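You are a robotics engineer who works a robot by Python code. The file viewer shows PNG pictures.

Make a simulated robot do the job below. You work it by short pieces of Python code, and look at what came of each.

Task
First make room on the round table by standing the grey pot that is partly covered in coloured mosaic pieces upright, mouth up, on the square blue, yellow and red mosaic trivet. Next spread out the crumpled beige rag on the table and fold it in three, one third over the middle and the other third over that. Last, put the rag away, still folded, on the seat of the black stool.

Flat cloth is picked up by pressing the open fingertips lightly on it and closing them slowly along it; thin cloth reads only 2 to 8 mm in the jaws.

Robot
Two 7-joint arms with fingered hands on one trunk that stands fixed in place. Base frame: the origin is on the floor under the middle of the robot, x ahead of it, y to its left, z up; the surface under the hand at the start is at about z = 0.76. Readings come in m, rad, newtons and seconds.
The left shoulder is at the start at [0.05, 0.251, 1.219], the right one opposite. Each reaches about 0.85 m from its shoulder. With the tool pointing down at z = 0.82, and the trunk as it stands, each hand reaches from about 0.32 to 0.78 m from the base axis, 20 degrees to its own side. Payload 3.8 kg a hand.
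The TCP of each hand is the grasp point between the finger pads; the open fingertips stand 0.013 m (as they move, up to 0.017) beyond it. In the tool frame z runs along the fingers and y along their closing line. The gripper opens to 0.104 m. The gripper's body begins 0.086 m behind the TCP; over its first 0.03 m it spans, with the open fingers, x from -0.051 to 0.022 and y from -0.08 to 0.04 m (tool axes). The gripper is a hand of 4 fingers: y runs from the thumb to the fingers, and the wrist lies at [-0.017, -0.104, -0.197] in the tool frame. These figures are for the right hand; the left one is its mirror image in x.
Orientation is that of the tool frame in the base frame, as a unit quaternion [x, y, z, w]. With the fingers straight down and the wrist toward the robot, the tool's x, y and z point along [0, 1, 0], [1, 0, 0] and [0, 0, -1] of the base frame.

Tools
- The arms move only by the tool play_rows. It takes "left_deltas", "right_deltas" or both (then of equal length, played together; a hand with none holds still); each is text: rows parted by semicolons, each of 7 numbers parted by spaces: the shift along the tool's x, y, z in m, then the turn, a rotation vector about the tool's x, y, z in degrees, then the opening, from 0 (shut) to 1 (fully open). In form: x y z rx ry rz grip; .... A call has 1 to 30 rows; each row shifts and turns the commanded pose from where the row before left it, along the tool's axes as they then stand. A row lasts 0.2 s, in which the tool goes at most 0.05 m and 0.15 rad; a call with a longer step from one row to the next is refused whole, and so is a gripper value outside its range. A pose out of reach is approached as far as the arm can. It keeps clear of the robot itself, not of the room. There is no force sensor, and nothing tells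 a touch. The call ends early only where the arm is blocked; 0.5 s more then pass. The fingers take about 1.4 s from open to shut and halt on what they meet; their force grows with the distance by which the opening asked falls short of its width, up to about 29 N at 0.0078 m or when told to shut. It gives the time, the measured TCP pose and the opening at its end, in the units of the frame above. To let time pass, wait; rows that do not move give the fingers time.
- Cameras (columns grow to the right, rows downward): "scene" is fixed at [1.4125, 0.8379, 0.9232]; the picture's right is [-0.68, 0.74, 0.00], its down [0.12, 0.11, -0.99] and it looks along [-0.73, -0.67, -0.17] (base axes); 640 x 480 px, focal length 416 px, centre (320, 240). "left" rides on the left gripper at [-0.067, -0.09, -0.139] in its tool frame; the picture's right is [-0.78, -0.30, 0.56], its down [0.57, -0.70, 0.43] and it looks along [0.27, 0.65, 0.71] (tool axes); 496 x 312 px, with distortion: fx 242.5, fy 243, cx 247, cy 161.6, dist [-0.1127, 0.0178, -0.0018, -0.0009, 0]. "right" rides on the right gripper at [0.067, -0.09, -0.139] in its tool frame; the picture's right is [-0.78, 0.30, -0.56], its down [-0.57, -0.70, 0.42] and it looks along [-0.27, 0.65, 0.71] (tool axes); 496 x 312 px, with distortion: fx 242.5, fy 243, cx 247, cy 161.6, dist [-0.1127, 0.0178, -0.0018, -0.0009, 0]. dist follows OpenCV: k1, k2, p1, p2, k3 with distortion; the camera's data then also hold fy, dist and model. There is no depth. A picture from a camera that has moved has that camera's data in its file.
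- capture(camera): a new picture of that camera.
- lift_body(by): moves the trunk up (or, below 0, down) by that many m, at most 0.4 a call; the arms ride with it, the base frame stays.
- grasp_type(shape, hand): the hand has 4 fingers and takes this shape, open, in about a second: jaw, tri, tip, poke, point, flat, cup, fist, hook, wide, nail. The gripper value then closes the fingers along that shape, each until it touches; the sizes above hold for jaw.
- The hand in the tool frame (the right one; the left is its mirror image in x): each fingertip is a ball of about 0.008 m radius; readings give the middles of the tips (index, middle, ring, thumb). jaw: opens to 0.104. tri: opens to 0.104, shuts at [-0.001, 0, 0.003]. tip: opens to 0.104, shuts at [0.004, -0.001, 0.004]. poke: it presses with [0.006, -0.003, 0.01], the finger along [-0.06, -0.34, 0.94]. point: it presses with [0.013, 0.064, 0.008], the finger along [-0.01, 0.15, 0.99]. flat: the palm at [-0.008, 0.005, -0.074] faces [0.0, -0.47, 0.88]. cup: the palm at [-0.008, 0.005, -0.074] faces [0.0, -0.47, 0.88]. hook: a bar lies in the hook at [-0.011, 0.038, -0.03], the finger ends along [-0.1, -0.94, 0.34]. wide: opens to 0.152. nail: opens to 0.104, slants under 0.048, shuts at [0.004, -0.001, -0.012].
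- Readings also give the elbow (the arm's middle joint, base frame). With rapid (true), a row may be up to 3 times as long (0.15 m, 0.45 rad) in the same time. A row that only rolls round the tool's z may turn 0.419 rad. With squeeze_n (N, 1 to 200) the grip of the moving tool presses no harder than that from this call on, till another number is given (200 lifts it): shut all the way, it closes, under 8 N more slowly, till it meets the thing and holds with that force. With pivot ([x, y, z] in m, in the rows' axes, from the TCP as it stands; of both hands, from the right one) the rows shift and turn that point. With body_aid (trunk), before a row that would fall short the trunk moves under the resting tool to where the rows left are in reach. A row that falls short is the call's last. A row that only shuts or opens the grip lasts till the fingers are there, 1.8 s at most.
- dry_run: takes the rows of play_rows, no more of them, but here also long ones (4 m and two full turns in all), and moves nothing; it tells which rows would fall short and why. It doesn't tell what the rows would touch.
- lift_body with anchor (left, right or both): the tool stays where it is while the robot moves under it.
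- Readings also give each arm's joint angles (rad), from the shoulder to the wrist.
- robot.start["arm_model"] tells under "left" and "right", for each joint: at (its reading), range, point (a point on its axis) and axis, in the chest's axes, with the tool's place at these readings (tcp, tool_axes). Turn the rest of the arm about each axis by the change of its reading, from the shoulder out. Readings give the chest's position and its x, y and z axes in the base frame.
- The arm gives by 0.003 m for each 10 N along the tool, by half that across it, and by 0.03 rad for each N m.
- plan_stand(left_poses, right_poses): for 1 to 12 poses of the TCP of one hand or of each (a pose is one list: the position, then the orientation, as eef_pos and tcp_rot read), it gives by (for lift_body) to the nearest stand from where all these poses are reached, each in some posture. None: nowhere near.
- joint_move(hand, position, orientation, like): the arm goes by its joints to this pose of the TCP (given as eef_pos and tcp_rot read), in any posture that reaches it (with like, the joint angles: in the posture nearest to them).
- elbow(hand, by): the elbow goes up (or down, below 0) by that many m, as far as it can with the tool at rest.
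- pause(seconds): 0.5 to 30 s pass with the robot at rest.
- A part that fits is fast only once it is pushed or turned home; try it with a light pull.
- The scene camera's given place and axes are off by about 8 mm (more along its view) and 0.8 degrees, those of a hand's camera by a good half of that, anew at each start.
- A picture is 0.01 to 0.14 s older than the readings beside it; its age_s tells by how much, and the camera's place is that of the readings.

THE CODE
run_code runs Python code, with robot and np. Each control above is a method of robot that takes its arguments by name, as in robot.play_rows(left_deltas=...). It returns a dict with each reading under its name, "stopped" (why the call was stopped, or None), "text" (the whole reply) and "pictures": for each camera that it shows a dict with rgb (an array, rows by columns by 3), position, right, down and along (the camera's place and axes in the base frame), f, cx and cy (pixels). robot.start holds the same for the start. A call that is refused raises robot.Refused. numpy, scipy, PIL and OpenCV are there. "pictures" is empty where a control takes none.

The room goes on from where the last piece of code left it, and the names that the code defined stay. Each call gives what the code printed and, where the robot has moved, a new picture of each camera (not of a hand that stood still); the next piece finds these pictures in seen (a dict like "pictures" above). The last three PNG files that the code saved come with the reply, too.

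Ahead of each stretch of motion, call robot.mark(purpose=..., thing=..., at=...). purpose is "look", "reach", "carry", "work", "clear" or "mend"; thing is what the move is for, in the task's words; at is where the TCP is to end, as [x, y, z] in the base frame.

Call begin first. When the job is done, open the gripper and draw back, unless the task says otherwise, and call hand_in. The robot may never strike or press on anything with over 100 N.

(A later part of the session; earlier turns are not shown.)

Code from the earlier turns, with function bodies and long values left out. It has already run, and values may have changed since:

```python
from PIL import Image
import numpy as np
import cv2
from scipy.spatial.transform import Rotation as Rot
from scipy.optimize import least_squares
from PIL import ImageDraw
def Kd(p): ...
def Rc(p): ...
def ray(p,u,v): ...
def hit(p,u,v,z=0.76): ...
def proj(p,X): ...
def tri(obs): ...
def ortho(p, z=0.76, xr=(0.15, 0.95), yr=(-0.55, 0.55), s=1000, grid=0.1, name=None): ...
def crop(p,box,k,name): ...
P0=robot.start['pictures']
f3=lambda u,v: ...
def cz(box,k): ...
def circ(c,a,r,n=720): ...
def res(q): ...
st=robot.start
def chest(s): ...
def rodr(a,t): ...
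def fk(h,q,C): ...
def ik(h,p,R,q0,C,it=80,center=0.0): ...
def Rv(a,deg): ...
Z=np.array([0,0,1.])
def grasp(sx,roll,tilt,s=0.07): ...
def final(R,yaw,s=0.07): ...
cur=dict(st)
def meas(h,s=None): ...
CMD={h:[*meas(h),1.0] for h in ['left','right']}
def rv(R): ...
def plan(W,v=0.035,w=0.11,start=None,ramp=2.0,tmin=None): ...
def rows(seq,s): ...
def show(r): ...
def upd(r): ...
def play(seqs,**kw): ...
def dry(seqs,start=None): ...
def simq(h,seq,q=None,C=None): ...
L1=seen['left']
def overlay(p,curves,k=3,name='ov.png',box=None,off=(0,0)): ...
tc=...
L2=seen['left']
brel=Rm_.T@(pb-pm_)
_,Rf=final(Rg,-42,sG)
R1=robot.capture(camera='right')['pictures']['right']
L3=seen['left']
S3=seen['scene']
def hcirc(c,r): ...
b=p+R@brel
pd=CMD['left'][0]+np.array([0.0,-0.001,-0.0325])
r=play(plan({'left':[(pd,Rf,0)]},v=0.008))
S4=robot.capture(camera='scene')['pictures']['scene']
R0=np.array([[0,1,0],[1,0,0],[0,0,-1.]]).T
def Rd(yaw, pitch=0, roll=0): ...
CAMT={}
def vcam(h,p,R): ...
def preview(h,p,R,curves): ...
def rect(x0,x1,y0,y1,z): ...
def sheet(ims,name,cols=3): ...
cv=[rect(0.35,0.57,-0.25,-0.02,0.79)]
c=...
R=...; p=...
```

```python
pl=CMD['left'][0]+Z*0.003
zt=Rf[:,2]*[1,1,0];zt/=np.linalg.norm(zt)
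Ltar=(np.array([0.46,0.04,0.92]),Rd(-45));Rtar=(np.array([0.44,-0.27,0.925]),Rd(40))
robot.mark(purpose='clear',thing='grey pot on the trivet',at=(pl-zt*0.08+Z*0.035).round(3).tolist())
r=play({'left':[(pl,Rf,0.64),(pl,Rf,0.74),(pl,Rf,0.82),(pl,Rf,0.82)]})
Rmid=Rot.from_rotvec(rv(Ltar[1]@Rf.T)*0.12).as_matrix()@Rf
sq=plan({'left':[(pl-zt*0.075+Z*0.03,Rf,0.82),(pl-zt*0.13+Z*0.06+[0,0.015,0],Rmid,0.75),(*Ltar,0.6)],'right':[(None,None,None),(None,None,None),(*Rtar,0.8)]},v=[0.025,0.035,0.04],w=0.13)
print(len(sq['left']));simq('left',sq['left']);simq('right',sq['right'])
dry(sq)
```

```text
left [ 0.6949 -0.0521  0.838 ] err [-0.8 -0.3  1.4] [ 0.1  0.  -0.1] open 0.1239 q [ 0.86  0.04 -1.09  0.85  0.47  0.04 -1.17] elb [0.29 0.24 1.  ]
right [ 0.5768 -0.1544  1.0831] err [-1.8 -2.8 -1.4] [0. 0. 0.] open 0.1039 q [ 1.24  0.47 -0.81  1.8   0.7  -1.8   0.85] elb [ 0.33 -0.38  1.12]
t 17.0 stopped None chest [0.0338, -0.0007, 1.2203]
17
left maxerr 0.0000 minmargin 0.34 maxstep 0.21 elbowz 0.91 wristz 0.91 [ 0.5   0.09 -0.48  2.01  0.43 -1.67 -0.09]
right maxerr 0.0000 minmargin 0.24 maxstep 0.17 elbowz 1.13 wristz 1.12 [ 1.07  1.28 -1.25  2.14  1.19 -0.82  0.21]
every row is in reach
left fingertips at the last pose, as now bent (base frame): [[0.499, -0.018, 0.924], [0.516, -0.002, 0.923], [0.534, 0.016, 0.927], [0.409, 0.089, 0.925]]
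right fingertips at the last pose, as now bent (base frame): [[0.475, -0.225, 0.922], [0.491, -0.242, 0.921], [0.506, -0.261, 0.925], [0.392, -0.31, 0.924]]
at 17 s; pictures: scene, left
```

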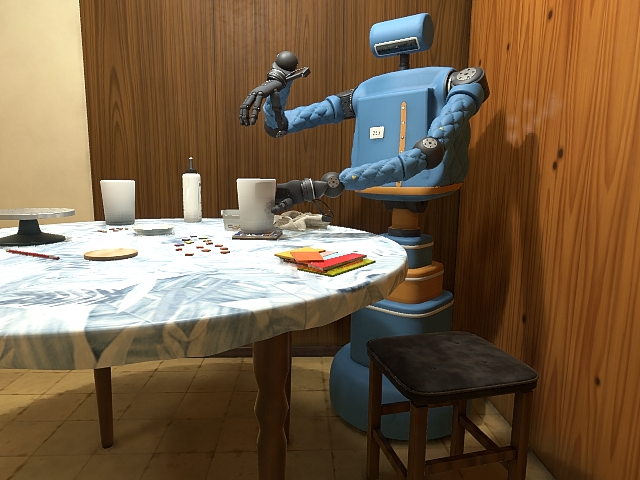

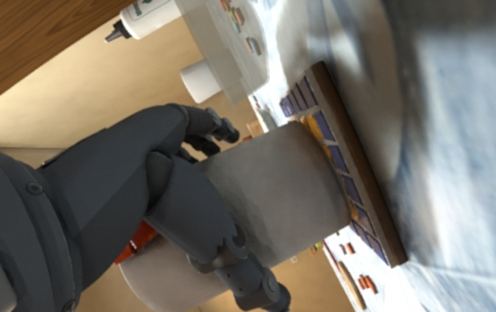

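```python
robot.mark(purpose='clear',thing='grey pot on the trivet',at=(pl-zt*0.13+Z*0.06).round(3).tolist())
r=play(sq)
L5,R5,S5=seen['left'],seen['right'],seen['scene']
```

```text
left [0.4594 0.0389 0.9212] err [-0.6 -1.1  1.2] [0.2 0.1 0. ] open 0.0893 q [ 0.58  0.23 -0.61  2.02  0.53 -1.6   0.08] elb [0.22 0.31 0.95]
right [ 0.4376 -0.2732  0.9255] err [-2.4 -3.2  0.5] [ 0.3  0.  -0.1] open 0.0851 q [ 0.56  1.18 -0.64  2.16  1.16 -1.01  0.09] elb [ 0.14 -0.54  1.11]
t 21.5 stopped None chest [0.0326, -0.0011, 1.2201]
at 22 s; pictures: scene, right, left
```

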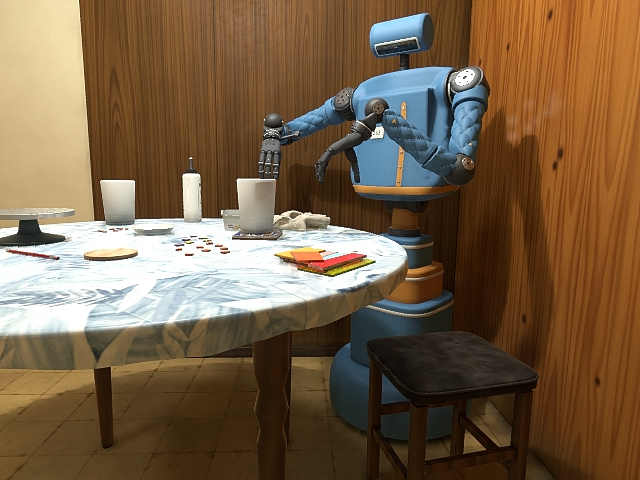

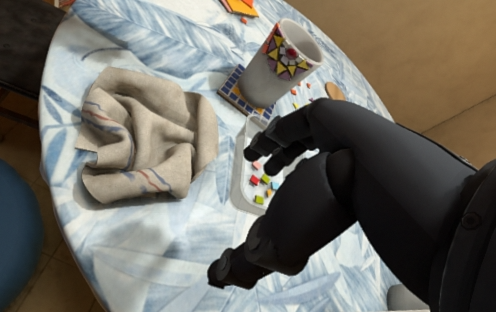

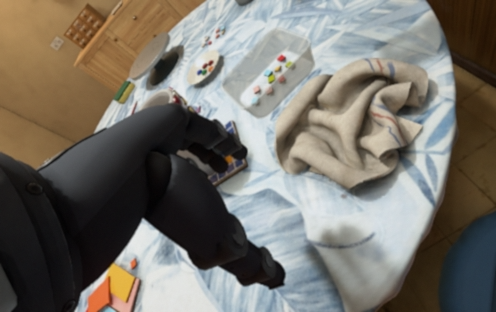

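```python
crop(L5,(265,45,445,205),7,'lc.png');crop(R5,(60,55,230,215),7,'rc.png')
a=ortho(L5,z=0.785,xr=(0.3,0.62),yr=(-0.3,0.03),s=2200,grid=0.05);b=ortho(R5,z=0.785,xr=(0.3,0.62),yr=(-0.3,0.03),s=2200,grid=0.05)
sheet([a,b],'o.png',2)
```

```text
at 22 s; pictures: lc.png, rc.png, o.png
```

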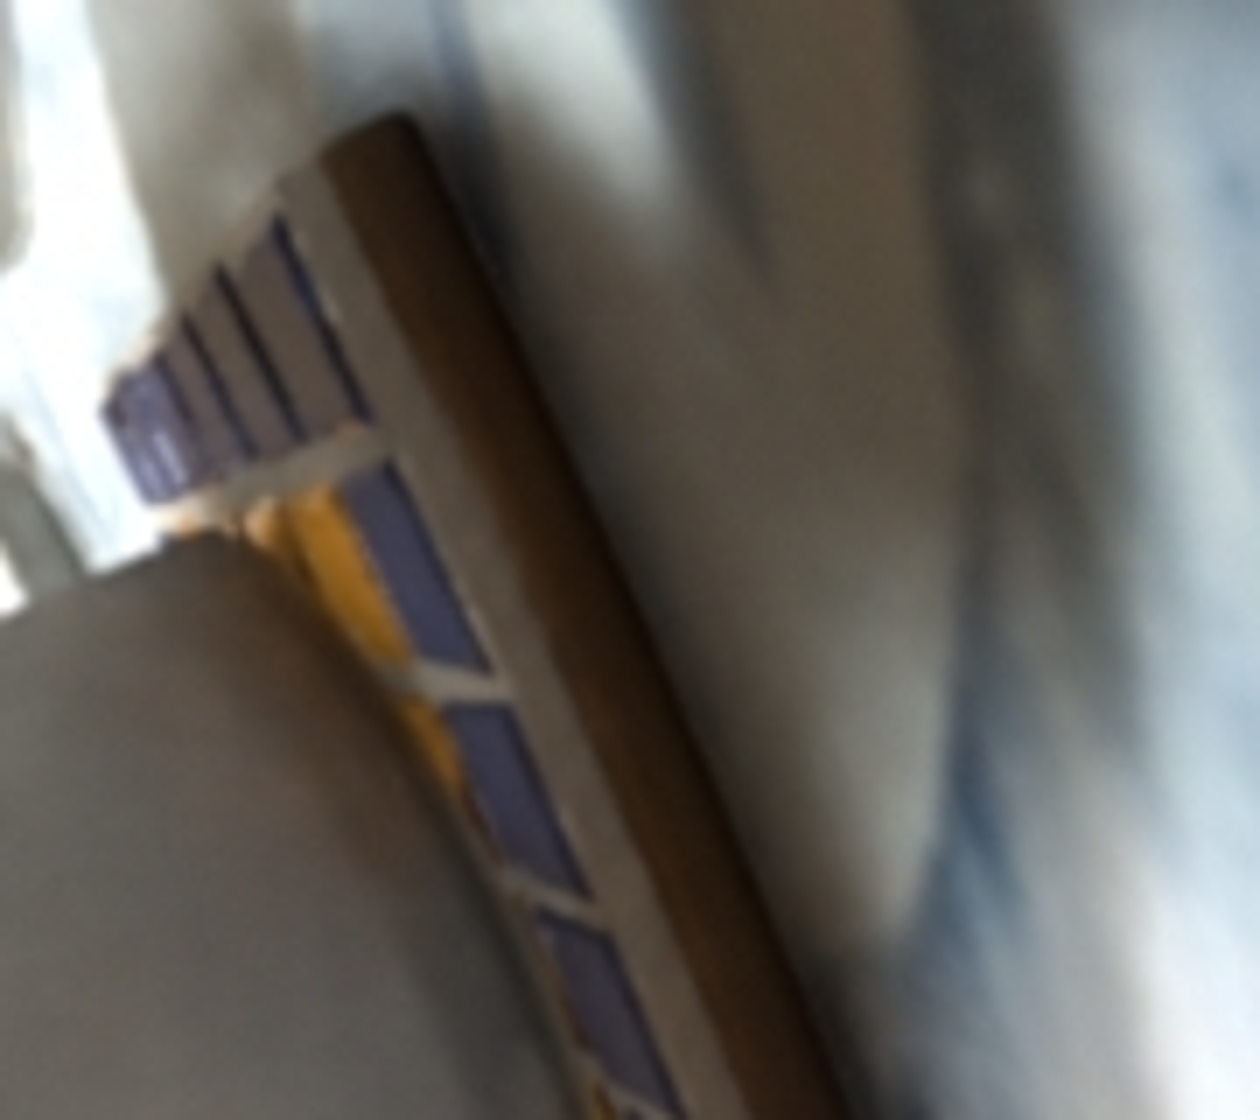

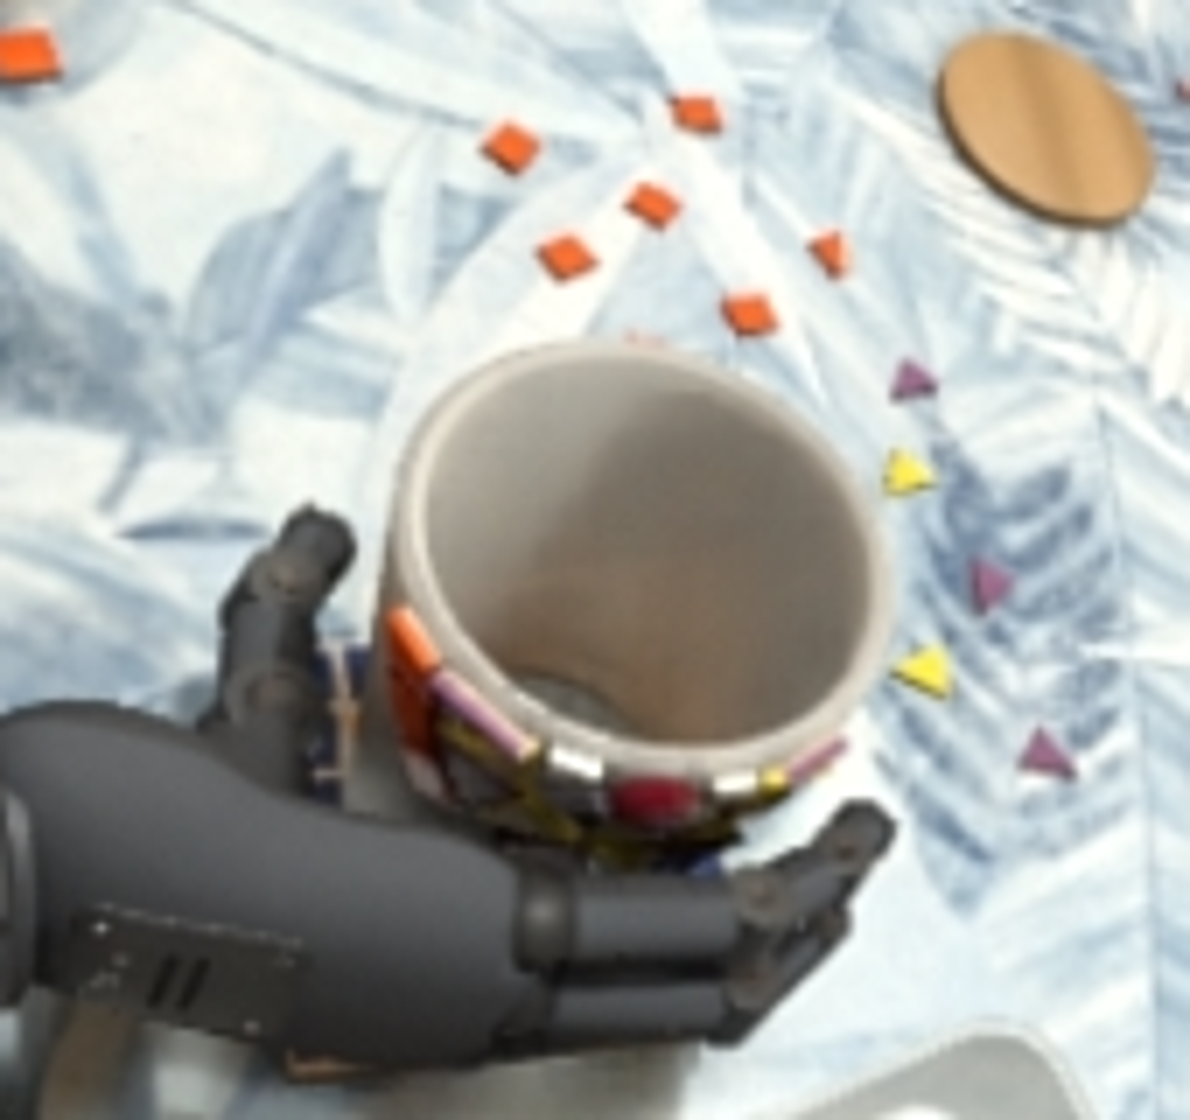

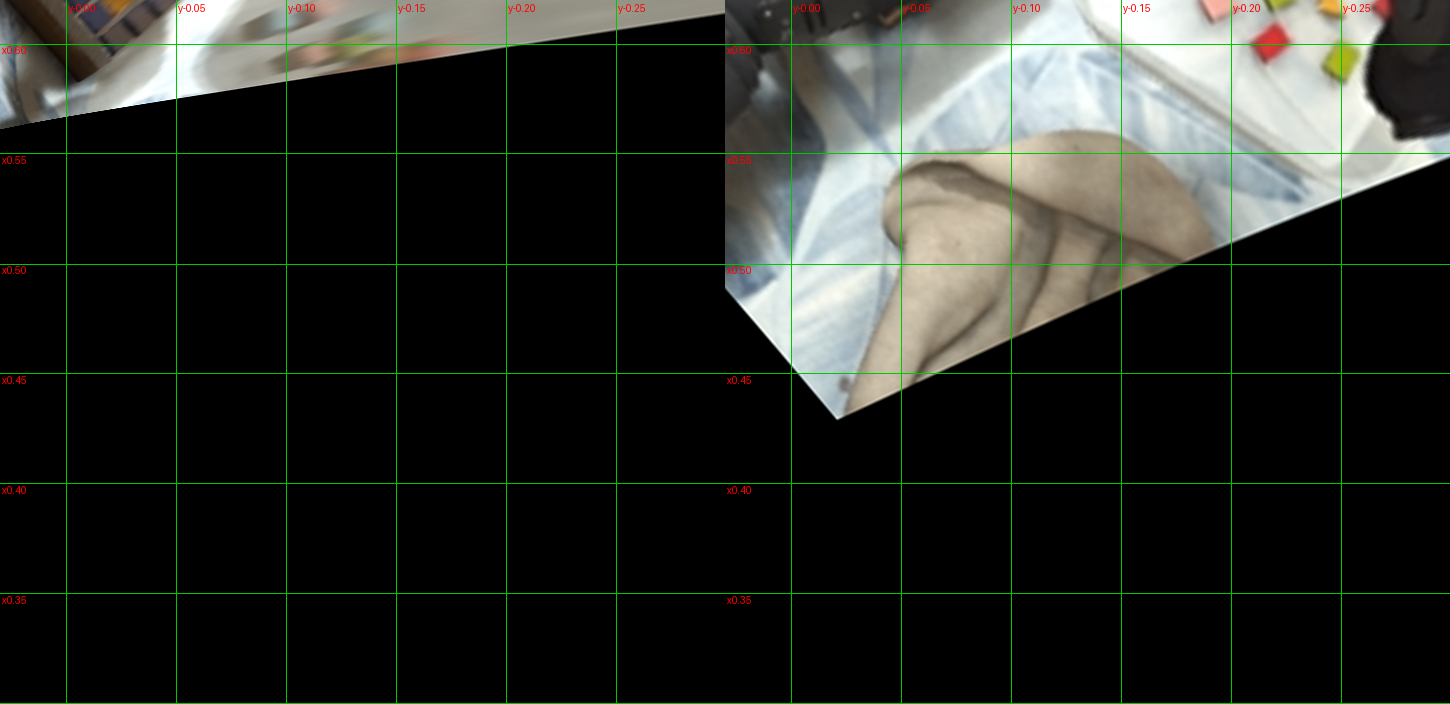

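```python
L4,R4=L5,R5
L5,R5,S5=seen['left'],seen['right'],seen['scene']
crop(L5,(265,45,445,205),7,'lc.png');crop(R5,(60,55,230,215),7,'rc.png')
a=ortho(L5,z=0.785,xr=(0.3,0.62),yr=(-0.3,0.03),s=2200,grid=0.05);b=ortho(R5,z=0.785,xr=(0.3,0.62),yr=(-0.3,0.03),s=2200,grid=0.05)
sheet([a,b],'o.png',2)
```

```text
at 22 s; pictures: lc.png, rc.png, o.png
```

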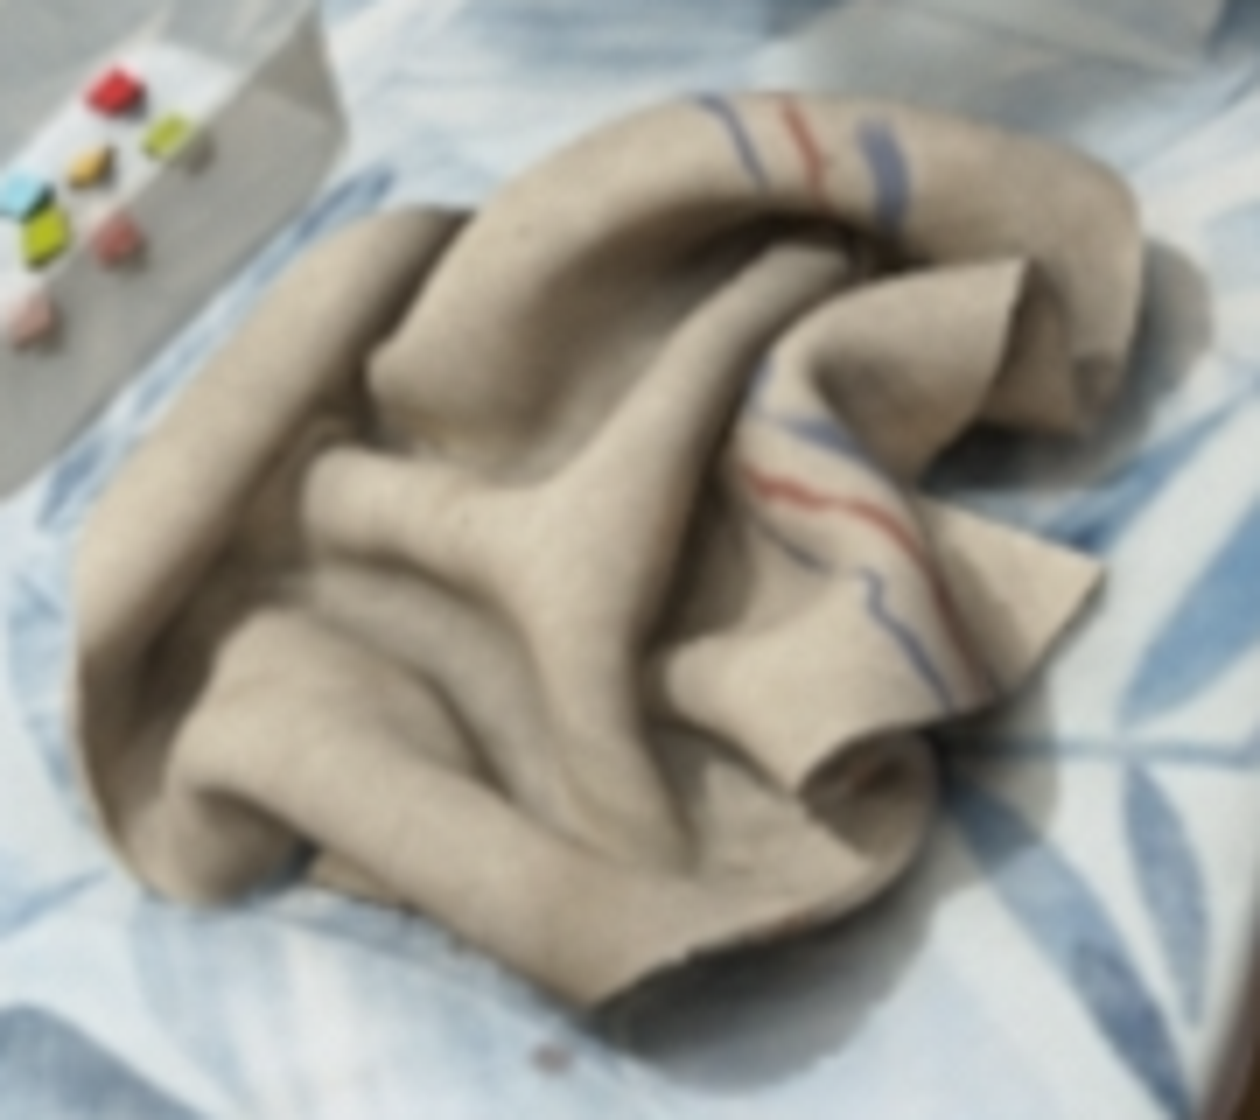

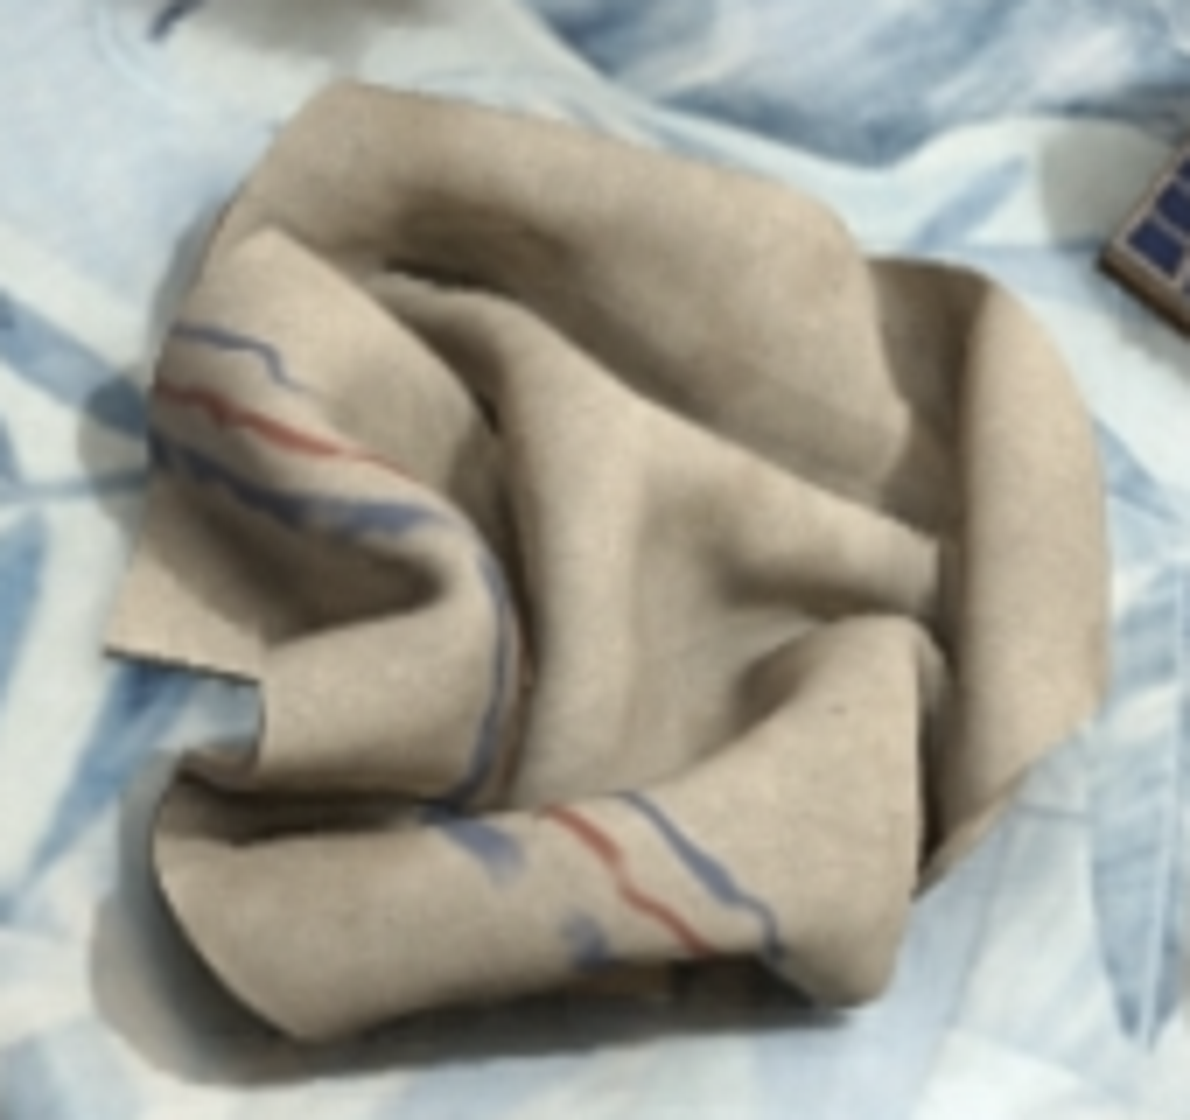

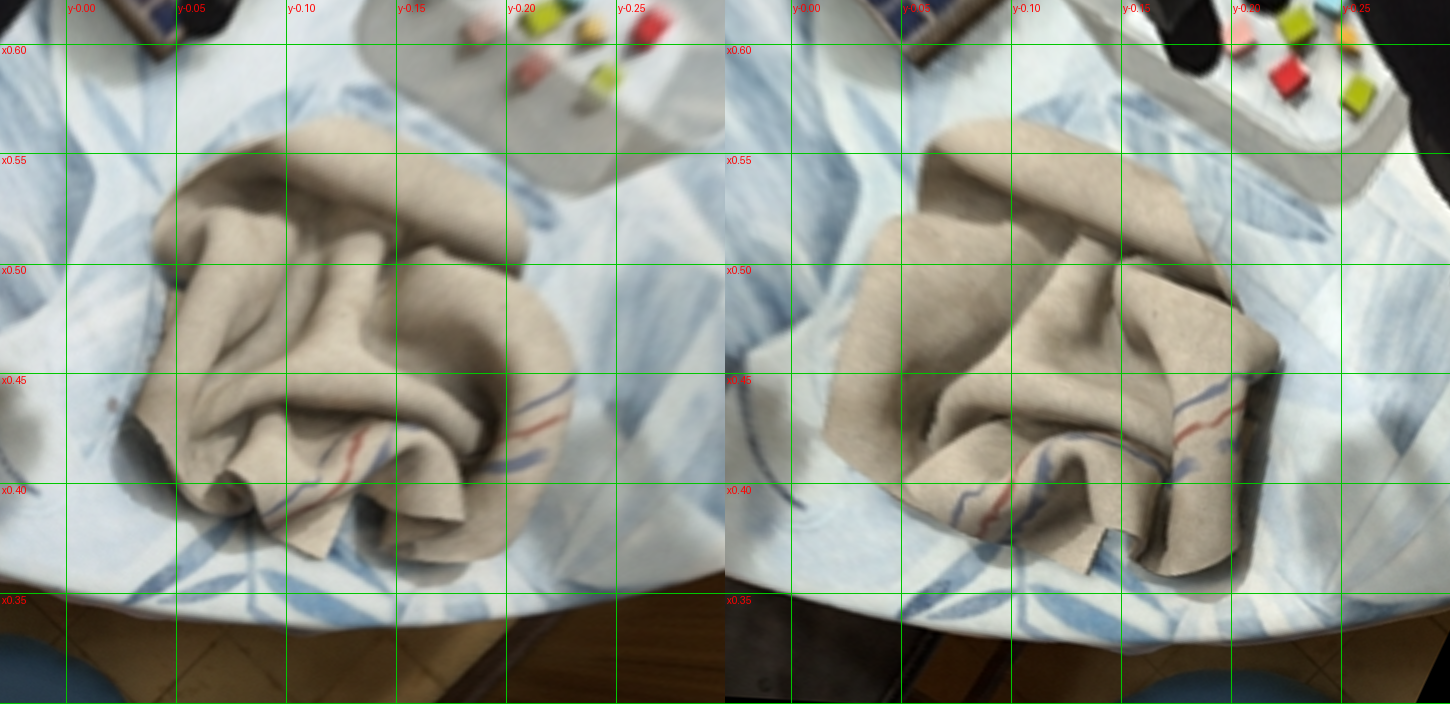

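```python
VIEWS=[('left',P0['left']),('right',P0['right']),('left',L1),('left',L2),('right',R1),('left',L5),('right',R5),('left',L3)]
def ortho_raw(p,z=0.76,xr=(0.3,1.1),yr=(-0.6,0.45),s=700):
    H=int((xr[1]-xr[0])*s);W=int((yr[1]-yr[0])*s)
    xs=xr[1]-(np.arange(H)+.5)/s; ys=yr[1]-(np.arange(W)+.5)/s
    X,Y=np.meshgrid(xs,ys,indexing='ij')
    uv=proj(p,np.stack([X.ravel(),Y.ravel(),np.full(X.size,z)],1)).astype(np.float32)
    im=cv2.remap(np.ascontiguousarray(p['rgb']),uv[:,0].reshape(H,W),uv[:,1].reshape(H,W),cv2.INTER_CUBIC).astype(np.float32)
    ok=(im[...,2]>=im[...,0]-12)&(im.mean(2)>85)&(np.hypot(X-0.944,Y+0.148)<0.6)&(np.hypot(X-0.64,Y+0.25)>0.14)&(np.hypot(X-0.698,Y+0.05)>0.1)
    ok&=(uv[:,0].reshape(H,W)>2)&(uv[:,0].reshape(H,W)<493)&(uv[:,1].reshape(H,W)>2)&(uv[:,1].reshape(H,W)<309)
    g=im[...,0];g=cv2.GaussianBlur(g,(0,0),1.2)-cv2.GaussianBlur(g,(0,0),8)
    return g,ok,X,Y
def matches(VIEWS):
    O=[ortho_raw(p) for h,p in VIEWS];M=[];w=18;m=12
    for i in range(len(O)):
      for j in range(i+1,len(O)):
        g,ok,X,Y=O[i];g2,ok2,_,_=O[j];both=cv2.erode((ok&ok2).astype(np.uint8),np.ones((2*w+1,2*w+1),np.uint8))
        for a in range(w+m,g.shape[0]-w-m-1,14):
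          for b in range(w+m,g.shape[1]-w-m-1,14):
            if not both[a,b]:continue
            T=g[a-w:a+w+1,b-w:b+w+1]
            gy,gx=np.gradient(T);ev=np.linalg.eigvalsh([[np.mean(gx*gx),np.mean(gx*gy)],[np.mean(gx*gy),np.mean(gy*gy)]])
            if ev[0]<0.5 or ev[0]/ev[1]<0.2:continue
            c=cv2.matchTemplate(g2[a-w-m:a+w+m+1,b-w-m:b+w+m+1],T,cv2.TM_CCOEFF_NORMED);k=np.unravel_index(c.argmax(),c.shape)
            if c[k]<0.85 or min(k)==0 or max(k)==2*m:continue
            da=0.5*(c[k[0]-1,k[1]]-c[k[0]+1,k[1]])/(c[k[0]-1,k[1]]-2*c[k]+c[k[0]+1,k[1]]);db=0.5*(c[k[0],k[1]-1]-c[k[0],k[1]+1])/(c[k[0],k[1]-1]-2*c[k]+c[k[0],k[1]+1])
            A=np.array([X[a,b],Y[a,b],0.76]);B=A-np.array([k[0]-m+da,k[1]-m+db,0])/700
            def cr(p,Xw):
                v=Rc(p)@(Xw-p['position']);return v/np.linalg.norm(v)
            M.append((i,j,cr(VIEWS[i][1],A),cr(VIEWS[j][1],B)))
    return M
M=matches(VIEWS);print(len(M));from collections import Counter;print(Counter((m[0],m[1]) for m in M))
def corr(p,d):
    c=dict(p);R=Rc(p);c['position']=p['position']+R.T@d[:3];R2=Rot.from_rotvec(d[3:6]).as_matrix().T@R;c['right'],c['down'],c['along']=R2;return c
def ba(VIEWS,M):
    I=np.array([m[0] for m in M]);J=np.array([m[1] for m in M]);A=np.array([m[2] for m in M]);B=np.array([m[3] for m in M]);n=len(VIEWS)
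    def res(x):
        cs=[corr(p,(x[:6] if h=='left' else x[6:12])+x[13+6*k:19+6*k]) for k,(h,p) in enumerate(VIEWS)]
        Rs=np.array([Rc(c) for c in cs]);Ps=np.array([c['position'] for c in cs])
        def h(I,A):
            r=np.einsum('nji,nj->ni',Rs[I],A);return Ps[I]+r*((x[12]-Ps[I,2])/r[:,2])[:,None]
        e=(h(I,A)-h(J,B))[:,:2].ravel()/0.002
        return np.r_[e,x[:12]/np.tile([.003]*3+[.005]*3,2),(x[12]-0.76)/0.005,x[13:]/np.tile([.0005]*3+[.001]*3,n)]
    x0=np.zeros(13+6*n);x0[12]=0.76
    s=least_squares(res,x0,loss='soft_l1',x_scale=0.001)
    print('before',np.median(np.abs(res(x0)[:2*len(M)]))*2,'after',np.median(np.abs(s.fun[:2*len(M)]))*2,'mm')
    print(s.x[:6].round(4),s.x[6:12].round(4),s.x[12].round(4),np.sqrt(np.diag(np.linalg.inv(s.jac.T@s.jac)))[:13].round(4));return s.x
xb=ba(VIEWS,M)
```

```text
822
Counter({(1, 4): 145, (0, 1): 101, (0, 4): 85, (2, 3): 68, (2, 5): 68, (1, 2): 44, (0, 6): 42, (0, 2): 38, (1, 3): 36, (2, 4): 32, (1, 6): 28, (5, 6): 24, (2, 6): 23, (0, 3): 18, (3, 4): 18, (4, 6): 18, (3, 5): 10, (3, 6): 10, (0, 5): 8, (1, 5): 4, (4, 5): 2})
before 3.0738470420358377 after 0.19066345168395477 mm
[ 0.0029  0.0014 -0.0099 -0.0053 -0.0003  0.001 ] [ 0.002   0.003  -0.0023 -0.0069 -0.0016 -0.0035] 0.7591 [0.0017 0.0014 0.0019 0.0014 0.0015 0.0016 0.0015 0.0014 0.0018 0.0016
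 0.0019 0.0017 0.0021]
at 22 s; pictures: none, as the robot has not moved
```

```python
def C(h,p): return corr(p,xb[:6] if h=='left' else xb[6:12])
ZT=0.759
L5c,R5c=C('left',L5),C('right',R5)
fl=cz((265,45),7);fr=cz((60,55),7)
for n,a,b in [('A',(1105,568),(106,655)),('ridge',(1028,260),(262,680)),('right edge',(1130,195),(310,1040)),('left edge',(595,1005),(340,82)),('kink',(800,790),(268,228)),('red end',(985,700),(155,392)),('blue end',(952,712),(172,332)),('spot',(525,233),(838,710)),('low',(1085,432),(178,770)),('far ridge',(310,480),(938,545))]:
    X,e=tri([(L5c,*fl(*a)),(R5c,*fr(*b))]);print(n,X.round(4),e)
a=ortho(C('left',P0['left']),z=ZT,xr=(0.3,0.95),yr=(-0.6,0.45),s=1200,grid=0);
ims=[np.array(ortho(C(h,p),z=ZT,xr=(0.3,0.95),yr=(-0.6,0.45),s=1200,grid=0)).astype(float) for h,p in [('left',P0['left']),('right',P0['right']),('right',R5),('left',L5),('right',R1)]]
st_=np.array(ims);w=(st_.mean(3)>70)*np.array([1,3,3,3,1])[:,None,None];o=(st_*w[...,None]).sum(0)/np.maximum(w.sum(0),1)[...,None]
im=Image.fromarray(o.astype(np.uint8));d=ImageDraw.Draw(im)
for x in np.arange(0.3,0.95,0.1): d.line([(0,(0.95-x)*1200),(1300,(0.95-x)*1200)],fill=(0,200,0));d.text((2,(0.95-x)*1200),'%.1f'%x,fill='red')
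for y in np.arange(-0.6,0.45,0.1): d.line([((0.45-y)*1200,0),((0.45-y)*1200,800)],fill=(0,200,0));d.text(((0.45-y)*1200,2),'%.1f'%y,fill='red')
im.save('map.png')
crop(S5,(255,195,345,240),14,'sc.png')
```

```text
A [ 0.3593 -0.1292  0.7616] [0.0007, 0.0007]
ridge [ 0.373  -0.1602  0.8081] [0.0013, 0.0013]
right edge [ 0.3666 -0.2059  0.7719] [0.0067, 0.0067]
left edge [ 0.4196 -0.0265  0.7907] [0.0019, 0.0019]
kink [ 0.3961 -0.0662  0.7953] [0.0002, 0.0002]
red end [ 0.3734 -0.091   0.7824] [0.0009, 0.0009]
blue end [ 0.3769 -0.0844  0.7903] [0.0008, 0.0008]
spot [ 0.4643 -0.1795  0.8047] [0.0007, 0.0007]
low [ 0.3649 -0.1545  0.7668] [0.0009, 0.0009]
far ridge [ 0.511  -0.1375  0.782 ] [0.0019, 0.0019]
at 22 s; pictures: map.png, sc.png
```

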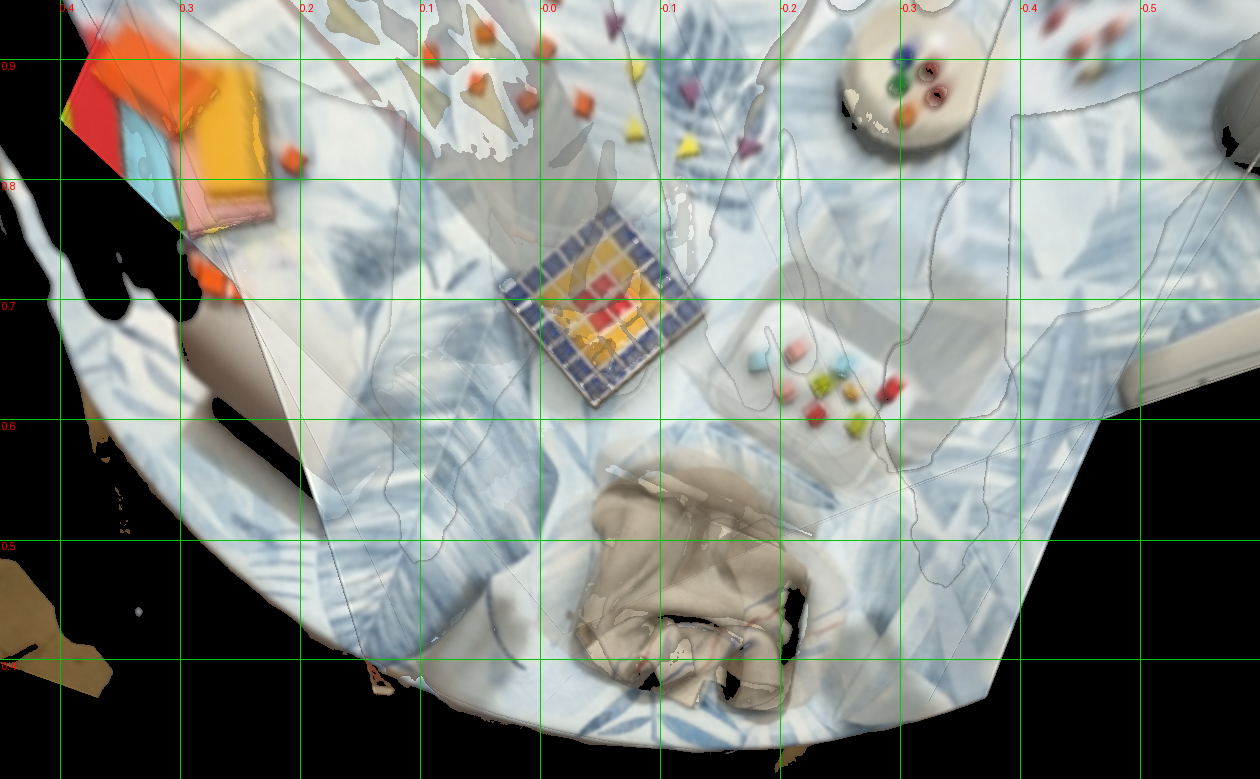

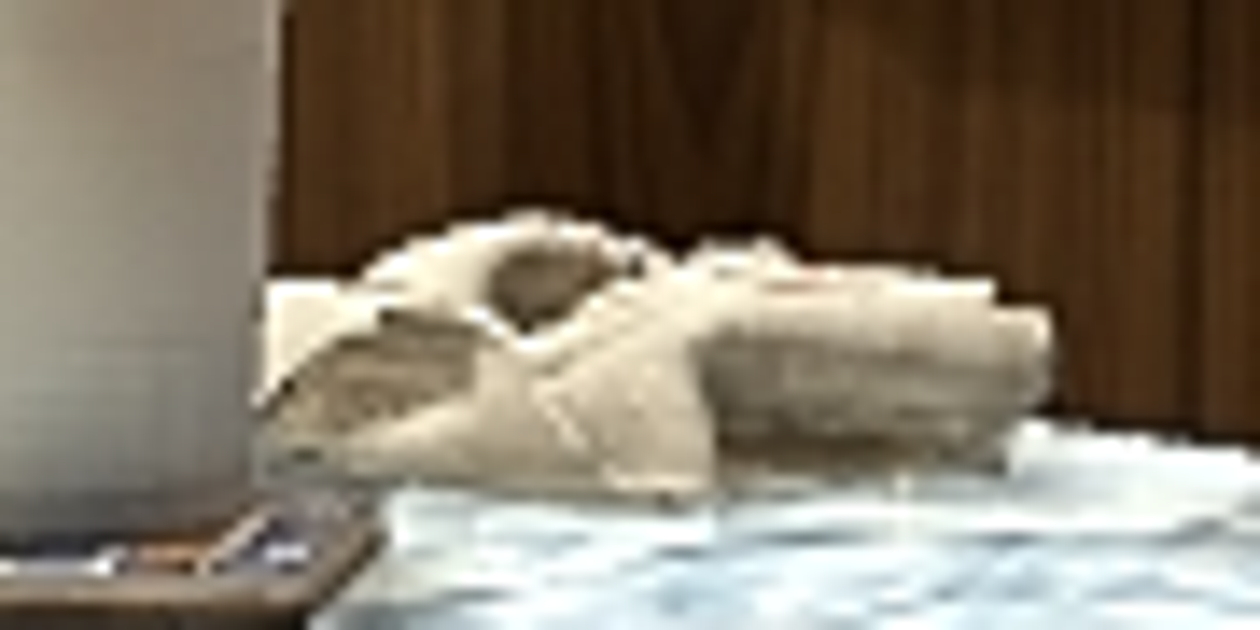

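```python
print(cur['right_fingertips'],cur['right_opening'],cur['left_fingertips'])
A=np.array([0.3593,-0.1292,ZT])
def hd(a): return np.array([np.cos(np.radians(a)),np.sin(np.radians(a)),0])
RA=Rd(30,5);print(RA.round(2))
pA=A+hd(30)*0.011
for top,Rt in [((0.48,-0.03,1.30),Rd(30,40)),((0.48,-0.03,1.30),Rd(45,55)),((0.48,-0.03,1.25),Rd(45,30)),((0.48,-0.03,1.30),Rd(0,20,-40)),((0.48,-0.03,1.30),Rd(0,20,40))]:
    seq=[(pA+Z*0.07,RA,.5),(pA+Z*0.012,RA,.5),(pA+Z*0.1+[0.03,0,0],RA,0),(np.array(top),Rt,0)]
    print(top,Rt[:,2].round(2));simq('right',plan({'right':seq})['right']);dry({'right':seq})
```

```text
[[0.0102, 0.0503, 0.0033], [-0.0106, 0.0494, 0.004], [-0.0346, 0.0482, 0.0002], [0.0002, -0.0511, 0.0028]] 0.0851 [[-0.012, 0.0526, 0.0038], [0.0106, 0.0539, 0.0035], [0.0343, 0.0537, 0.0004], [-0.0002, -0.0541, 0.0022]]
[[-0.5   0.86  0.08]
 [ 0.87  0.5   0.04]
 [ 0.    0.09 -1.  ]]
(0.48, -0.03, 1.3) [ 0.56  0.32 -0.77]
right maxerr 0.0000 minmargin 0.11 maxstep 0.20 elbowz 0.97 wristz 0.96 [ 1.53  0.49 -0.81  2.23  0.73 -1.49  0.92]
every row is in reach
right fingertips at the last pose, as now bent (base frame): [[0.507, -0.001, 1.329], [0.517, -0.021, 1.329], [0.526, -0.042, 1.332], [0.446, -0.05, 1.266]]
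(0.48, -0.03, 1.3) [ 0.58  0.58 -0.57]
right maxerr 0.0000 minmargin 0.10 maxstep 0.20 elbowz 0.97 wristz 0.96 [ 1.19  0.55 -0.6   2.29  0.72 -1.04  0.64]
every row is in reach
right fingertips at the last pose, as now bent (base frame): [[0.492, -0.001, 1.339], [0.507, -0.017, 1.338], [0.521, -0.036, 1.34], [0.459, -0.05, 1.257]]
(0.48, -0.03, 1.25) [ 0.35  0.35 -0.87]
right maxerr 0.0000 minmargin 0.13 maxstep 0.21 elbowz 0.97 wristz 0.96 [ 1.4   0.53 -0.73  2.13  1.03 -1.34  0.59]
every row is in reach
right fingertips at the last pose, as now bent (base frame): [[0.501, 0.008, 1.272], [0.516, -0.008, 1.271], [0.531, -0.025, 1.275], [0.448, -0.061, 1.222]]
(0.48, -0.03, 1.3) [ 0.26 -0.64 -0.72]
right maxerr 0.0000 minmargin 0.07 maxstep 0.26 elbowz 0.97 wristz 0.96 [ 2.54 -0.06 -1.85  1.58  1.4  -1.85  1.24]
every row is in reach
right fingertips at the last pose, as now bent (base frame): [[0.527, -0.026, 1.308], [0.522, -0.042, 1.321], [0.515, -0.057, 1.337], [0.431, -0.033, 1.281]]
(0.48, -0.03, 1.3) [ 0.26  0.64 -0.72]
right maxerr 0.0000 minmargin 0.13 maxstep 0.20 elbowz 0.97 wristz 0.96 [ 1.47  0.49 -0.71  2.16  0.91 -1.53  1.46]
every row is in reach
right fingertips at the last pose, as now bent (base frame): [[0.523, -0.02, 1.321], [0.527, -0.037, 1.307], [0.531, -0.057, 1.296], [0.431, -0.03, 1.281]]
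at 22 s; pictures: scene
```

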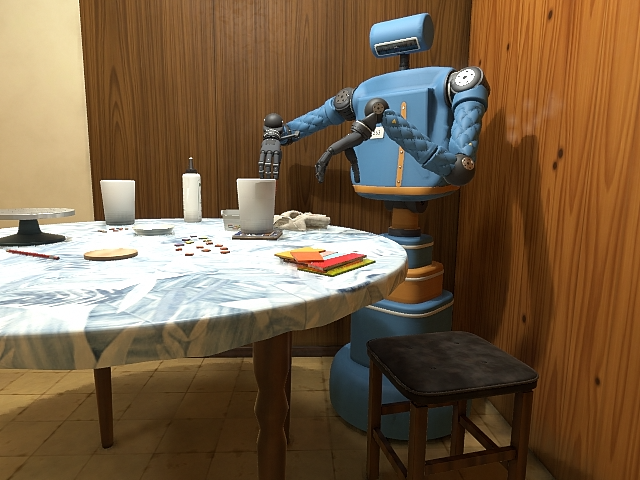

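```python
robot.mark(purpose='reach',thing='corner of the crumpled beige rag',at=(pA+Z*0.011).round(3).tolist())
r=play(plan({'right':[(pA+Z*0.075,RA,0.46)]},v=0.035))
print(r['right_fingertips'])
def snap(*cams):
    o=[]
    for c in cams:
        p=robot.capture(camera=c)['pictures'][c];o.append(p if c=='scene' else C(c,p))
    return o
def tipsw(h):
    p,R=meas(h);return np.array([p+R@t for t in cur[h+'_fingertips']])
R6,L6=snap('right','left')
T=tipsw('right');print(T.round(4))
cv=[[t] for t in T]+[np.linspace(t,[t[0],t[1],ZT],5) for t in T]+[[A+Z*0.003]]
overlay(R6,cv,k=4,box=(60,60,360,312),name='ov.png');overlay(L6,cv,k=5,box=(265,0,496,205),name='ov2.png')
```

```text
left [0.4594 0.0394 0.9212] err [-0.6 -0.6  1.2] [0.1 0.  0. ] open 0.0893 q [ 0.58  0.23 -0.61  2.02  0.53 -1.6   0.08] elb [0.22 0.31 0.95]
right [ 0.3672 -0.1265  0.8331] err [-1.6 -2.8 -0.9] [-0.1 -0.1  0.1] open 0.0444 q [ 0.27  0.76 -0.85  2.34  0.24 -1.18  0.61] elb [ 0.12 -0.46  0.98]
t 23.4 stopped None chest [0.0332, -0.0021, 1.22]
[[0.0098, 0.0294, 0.004], [-0.0106, 0.0302, 0.0045], [-0.0323, 0.0319, 0.0002], [0.0002, -0.0278, 0.0036]]
[[ 0.3879 -0.1032  0.8316]
 [ 0.3989 -0.1204  0.8313]
 [ 0.4109 -0.1385  0.8358]
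 [ 0.3434 -0.1401  0.8271]]
at 23 s; pictures: scene, right, ov.png, ov2.png
```

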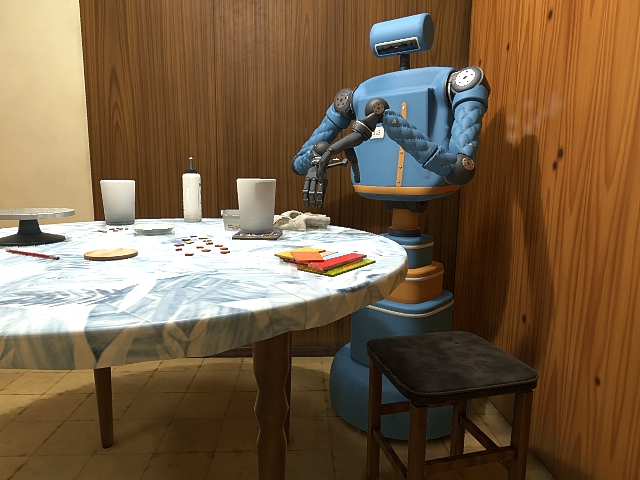

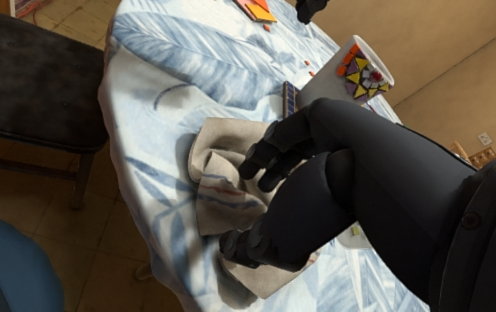

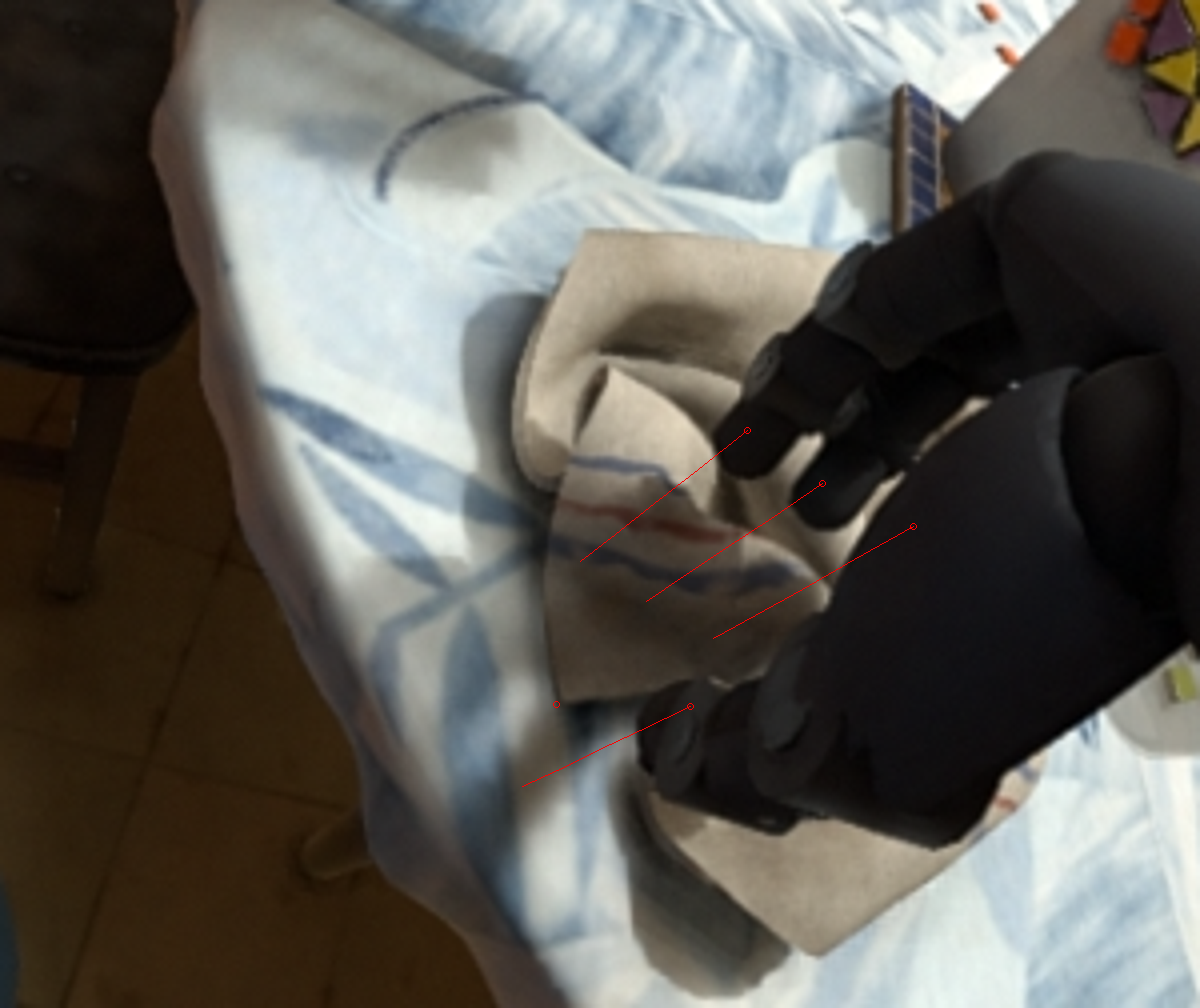

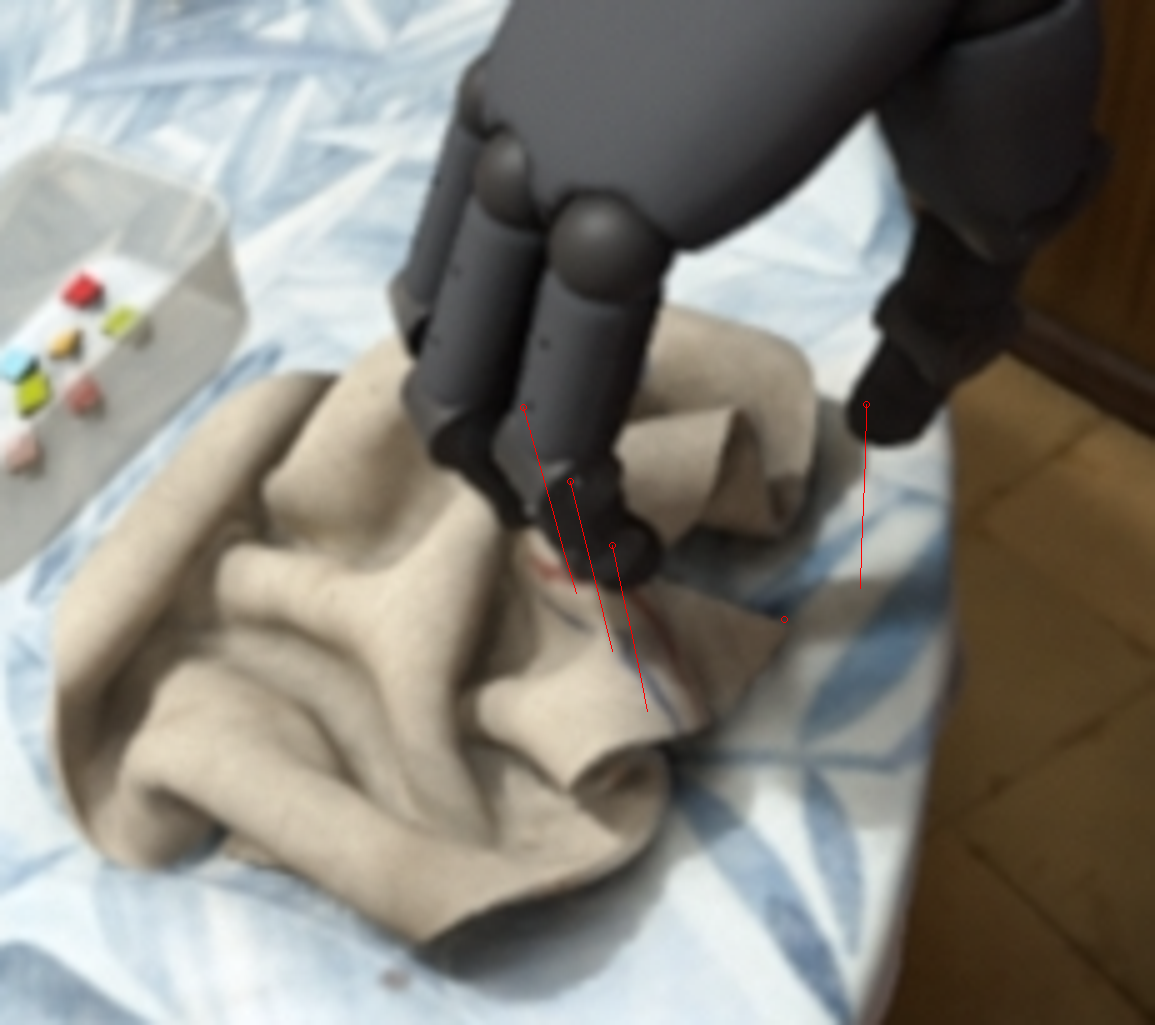

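```python
pA2=np.array([0.3705,-0.1215,0.7715])
robot.mark(purpose='reach',thing='corner of the crumpled beige rag',at=pA2.round(3).tolist())
r=play(plan({'right':[(pA2+Z*0.015,RA,0.46),(pA2,RA,0.46)]},v=[0.02,0.007]))
print(r['right_fingertips']);print(tipsw('right').round(4))
L7,=snap('left');crop(L7,(265,0,496,205),5,'lc.png')
```

```text
left [0.4583 0.0412 0.9207] err [-1.7  1.2  0.7] [0.1 0.  0. ] open 0.0893 q [ 0.58  0.23 -0.61  2.02  0.53 -1.6   0.07] elb [0.22 0.31 0.95]
right [ 0.3699 -0.1222  0.7739] err [-0.6 -0.7  2.4] [-0.1  0.2  0.2] open 0.0479 q [ 0.22  0.72 -0.88  2.17  0.16 -1.02  0.6 ] elb [ 0.1  -0.44  0.97]
t 24.9 stopped None chest [0.0326, -0.0004, 1.2201]
[[0.0095, 0.0313, 0.0039], [-0.0112, 0.0317, 0.0043], [-0.0323, 0.0319, 0.0002], [-0.0003, -0.0326, 0.0032]]
[[ 0.3924 -0.0981  0.7726]
 [ 0.4031 -0.1158  0.7723]
 [ 0.4136 -0.1341  0.7764]
 [ 0.3422 -0.1387  0.768 ]]
at 25 s; pictures: scene, right, lc.png
```

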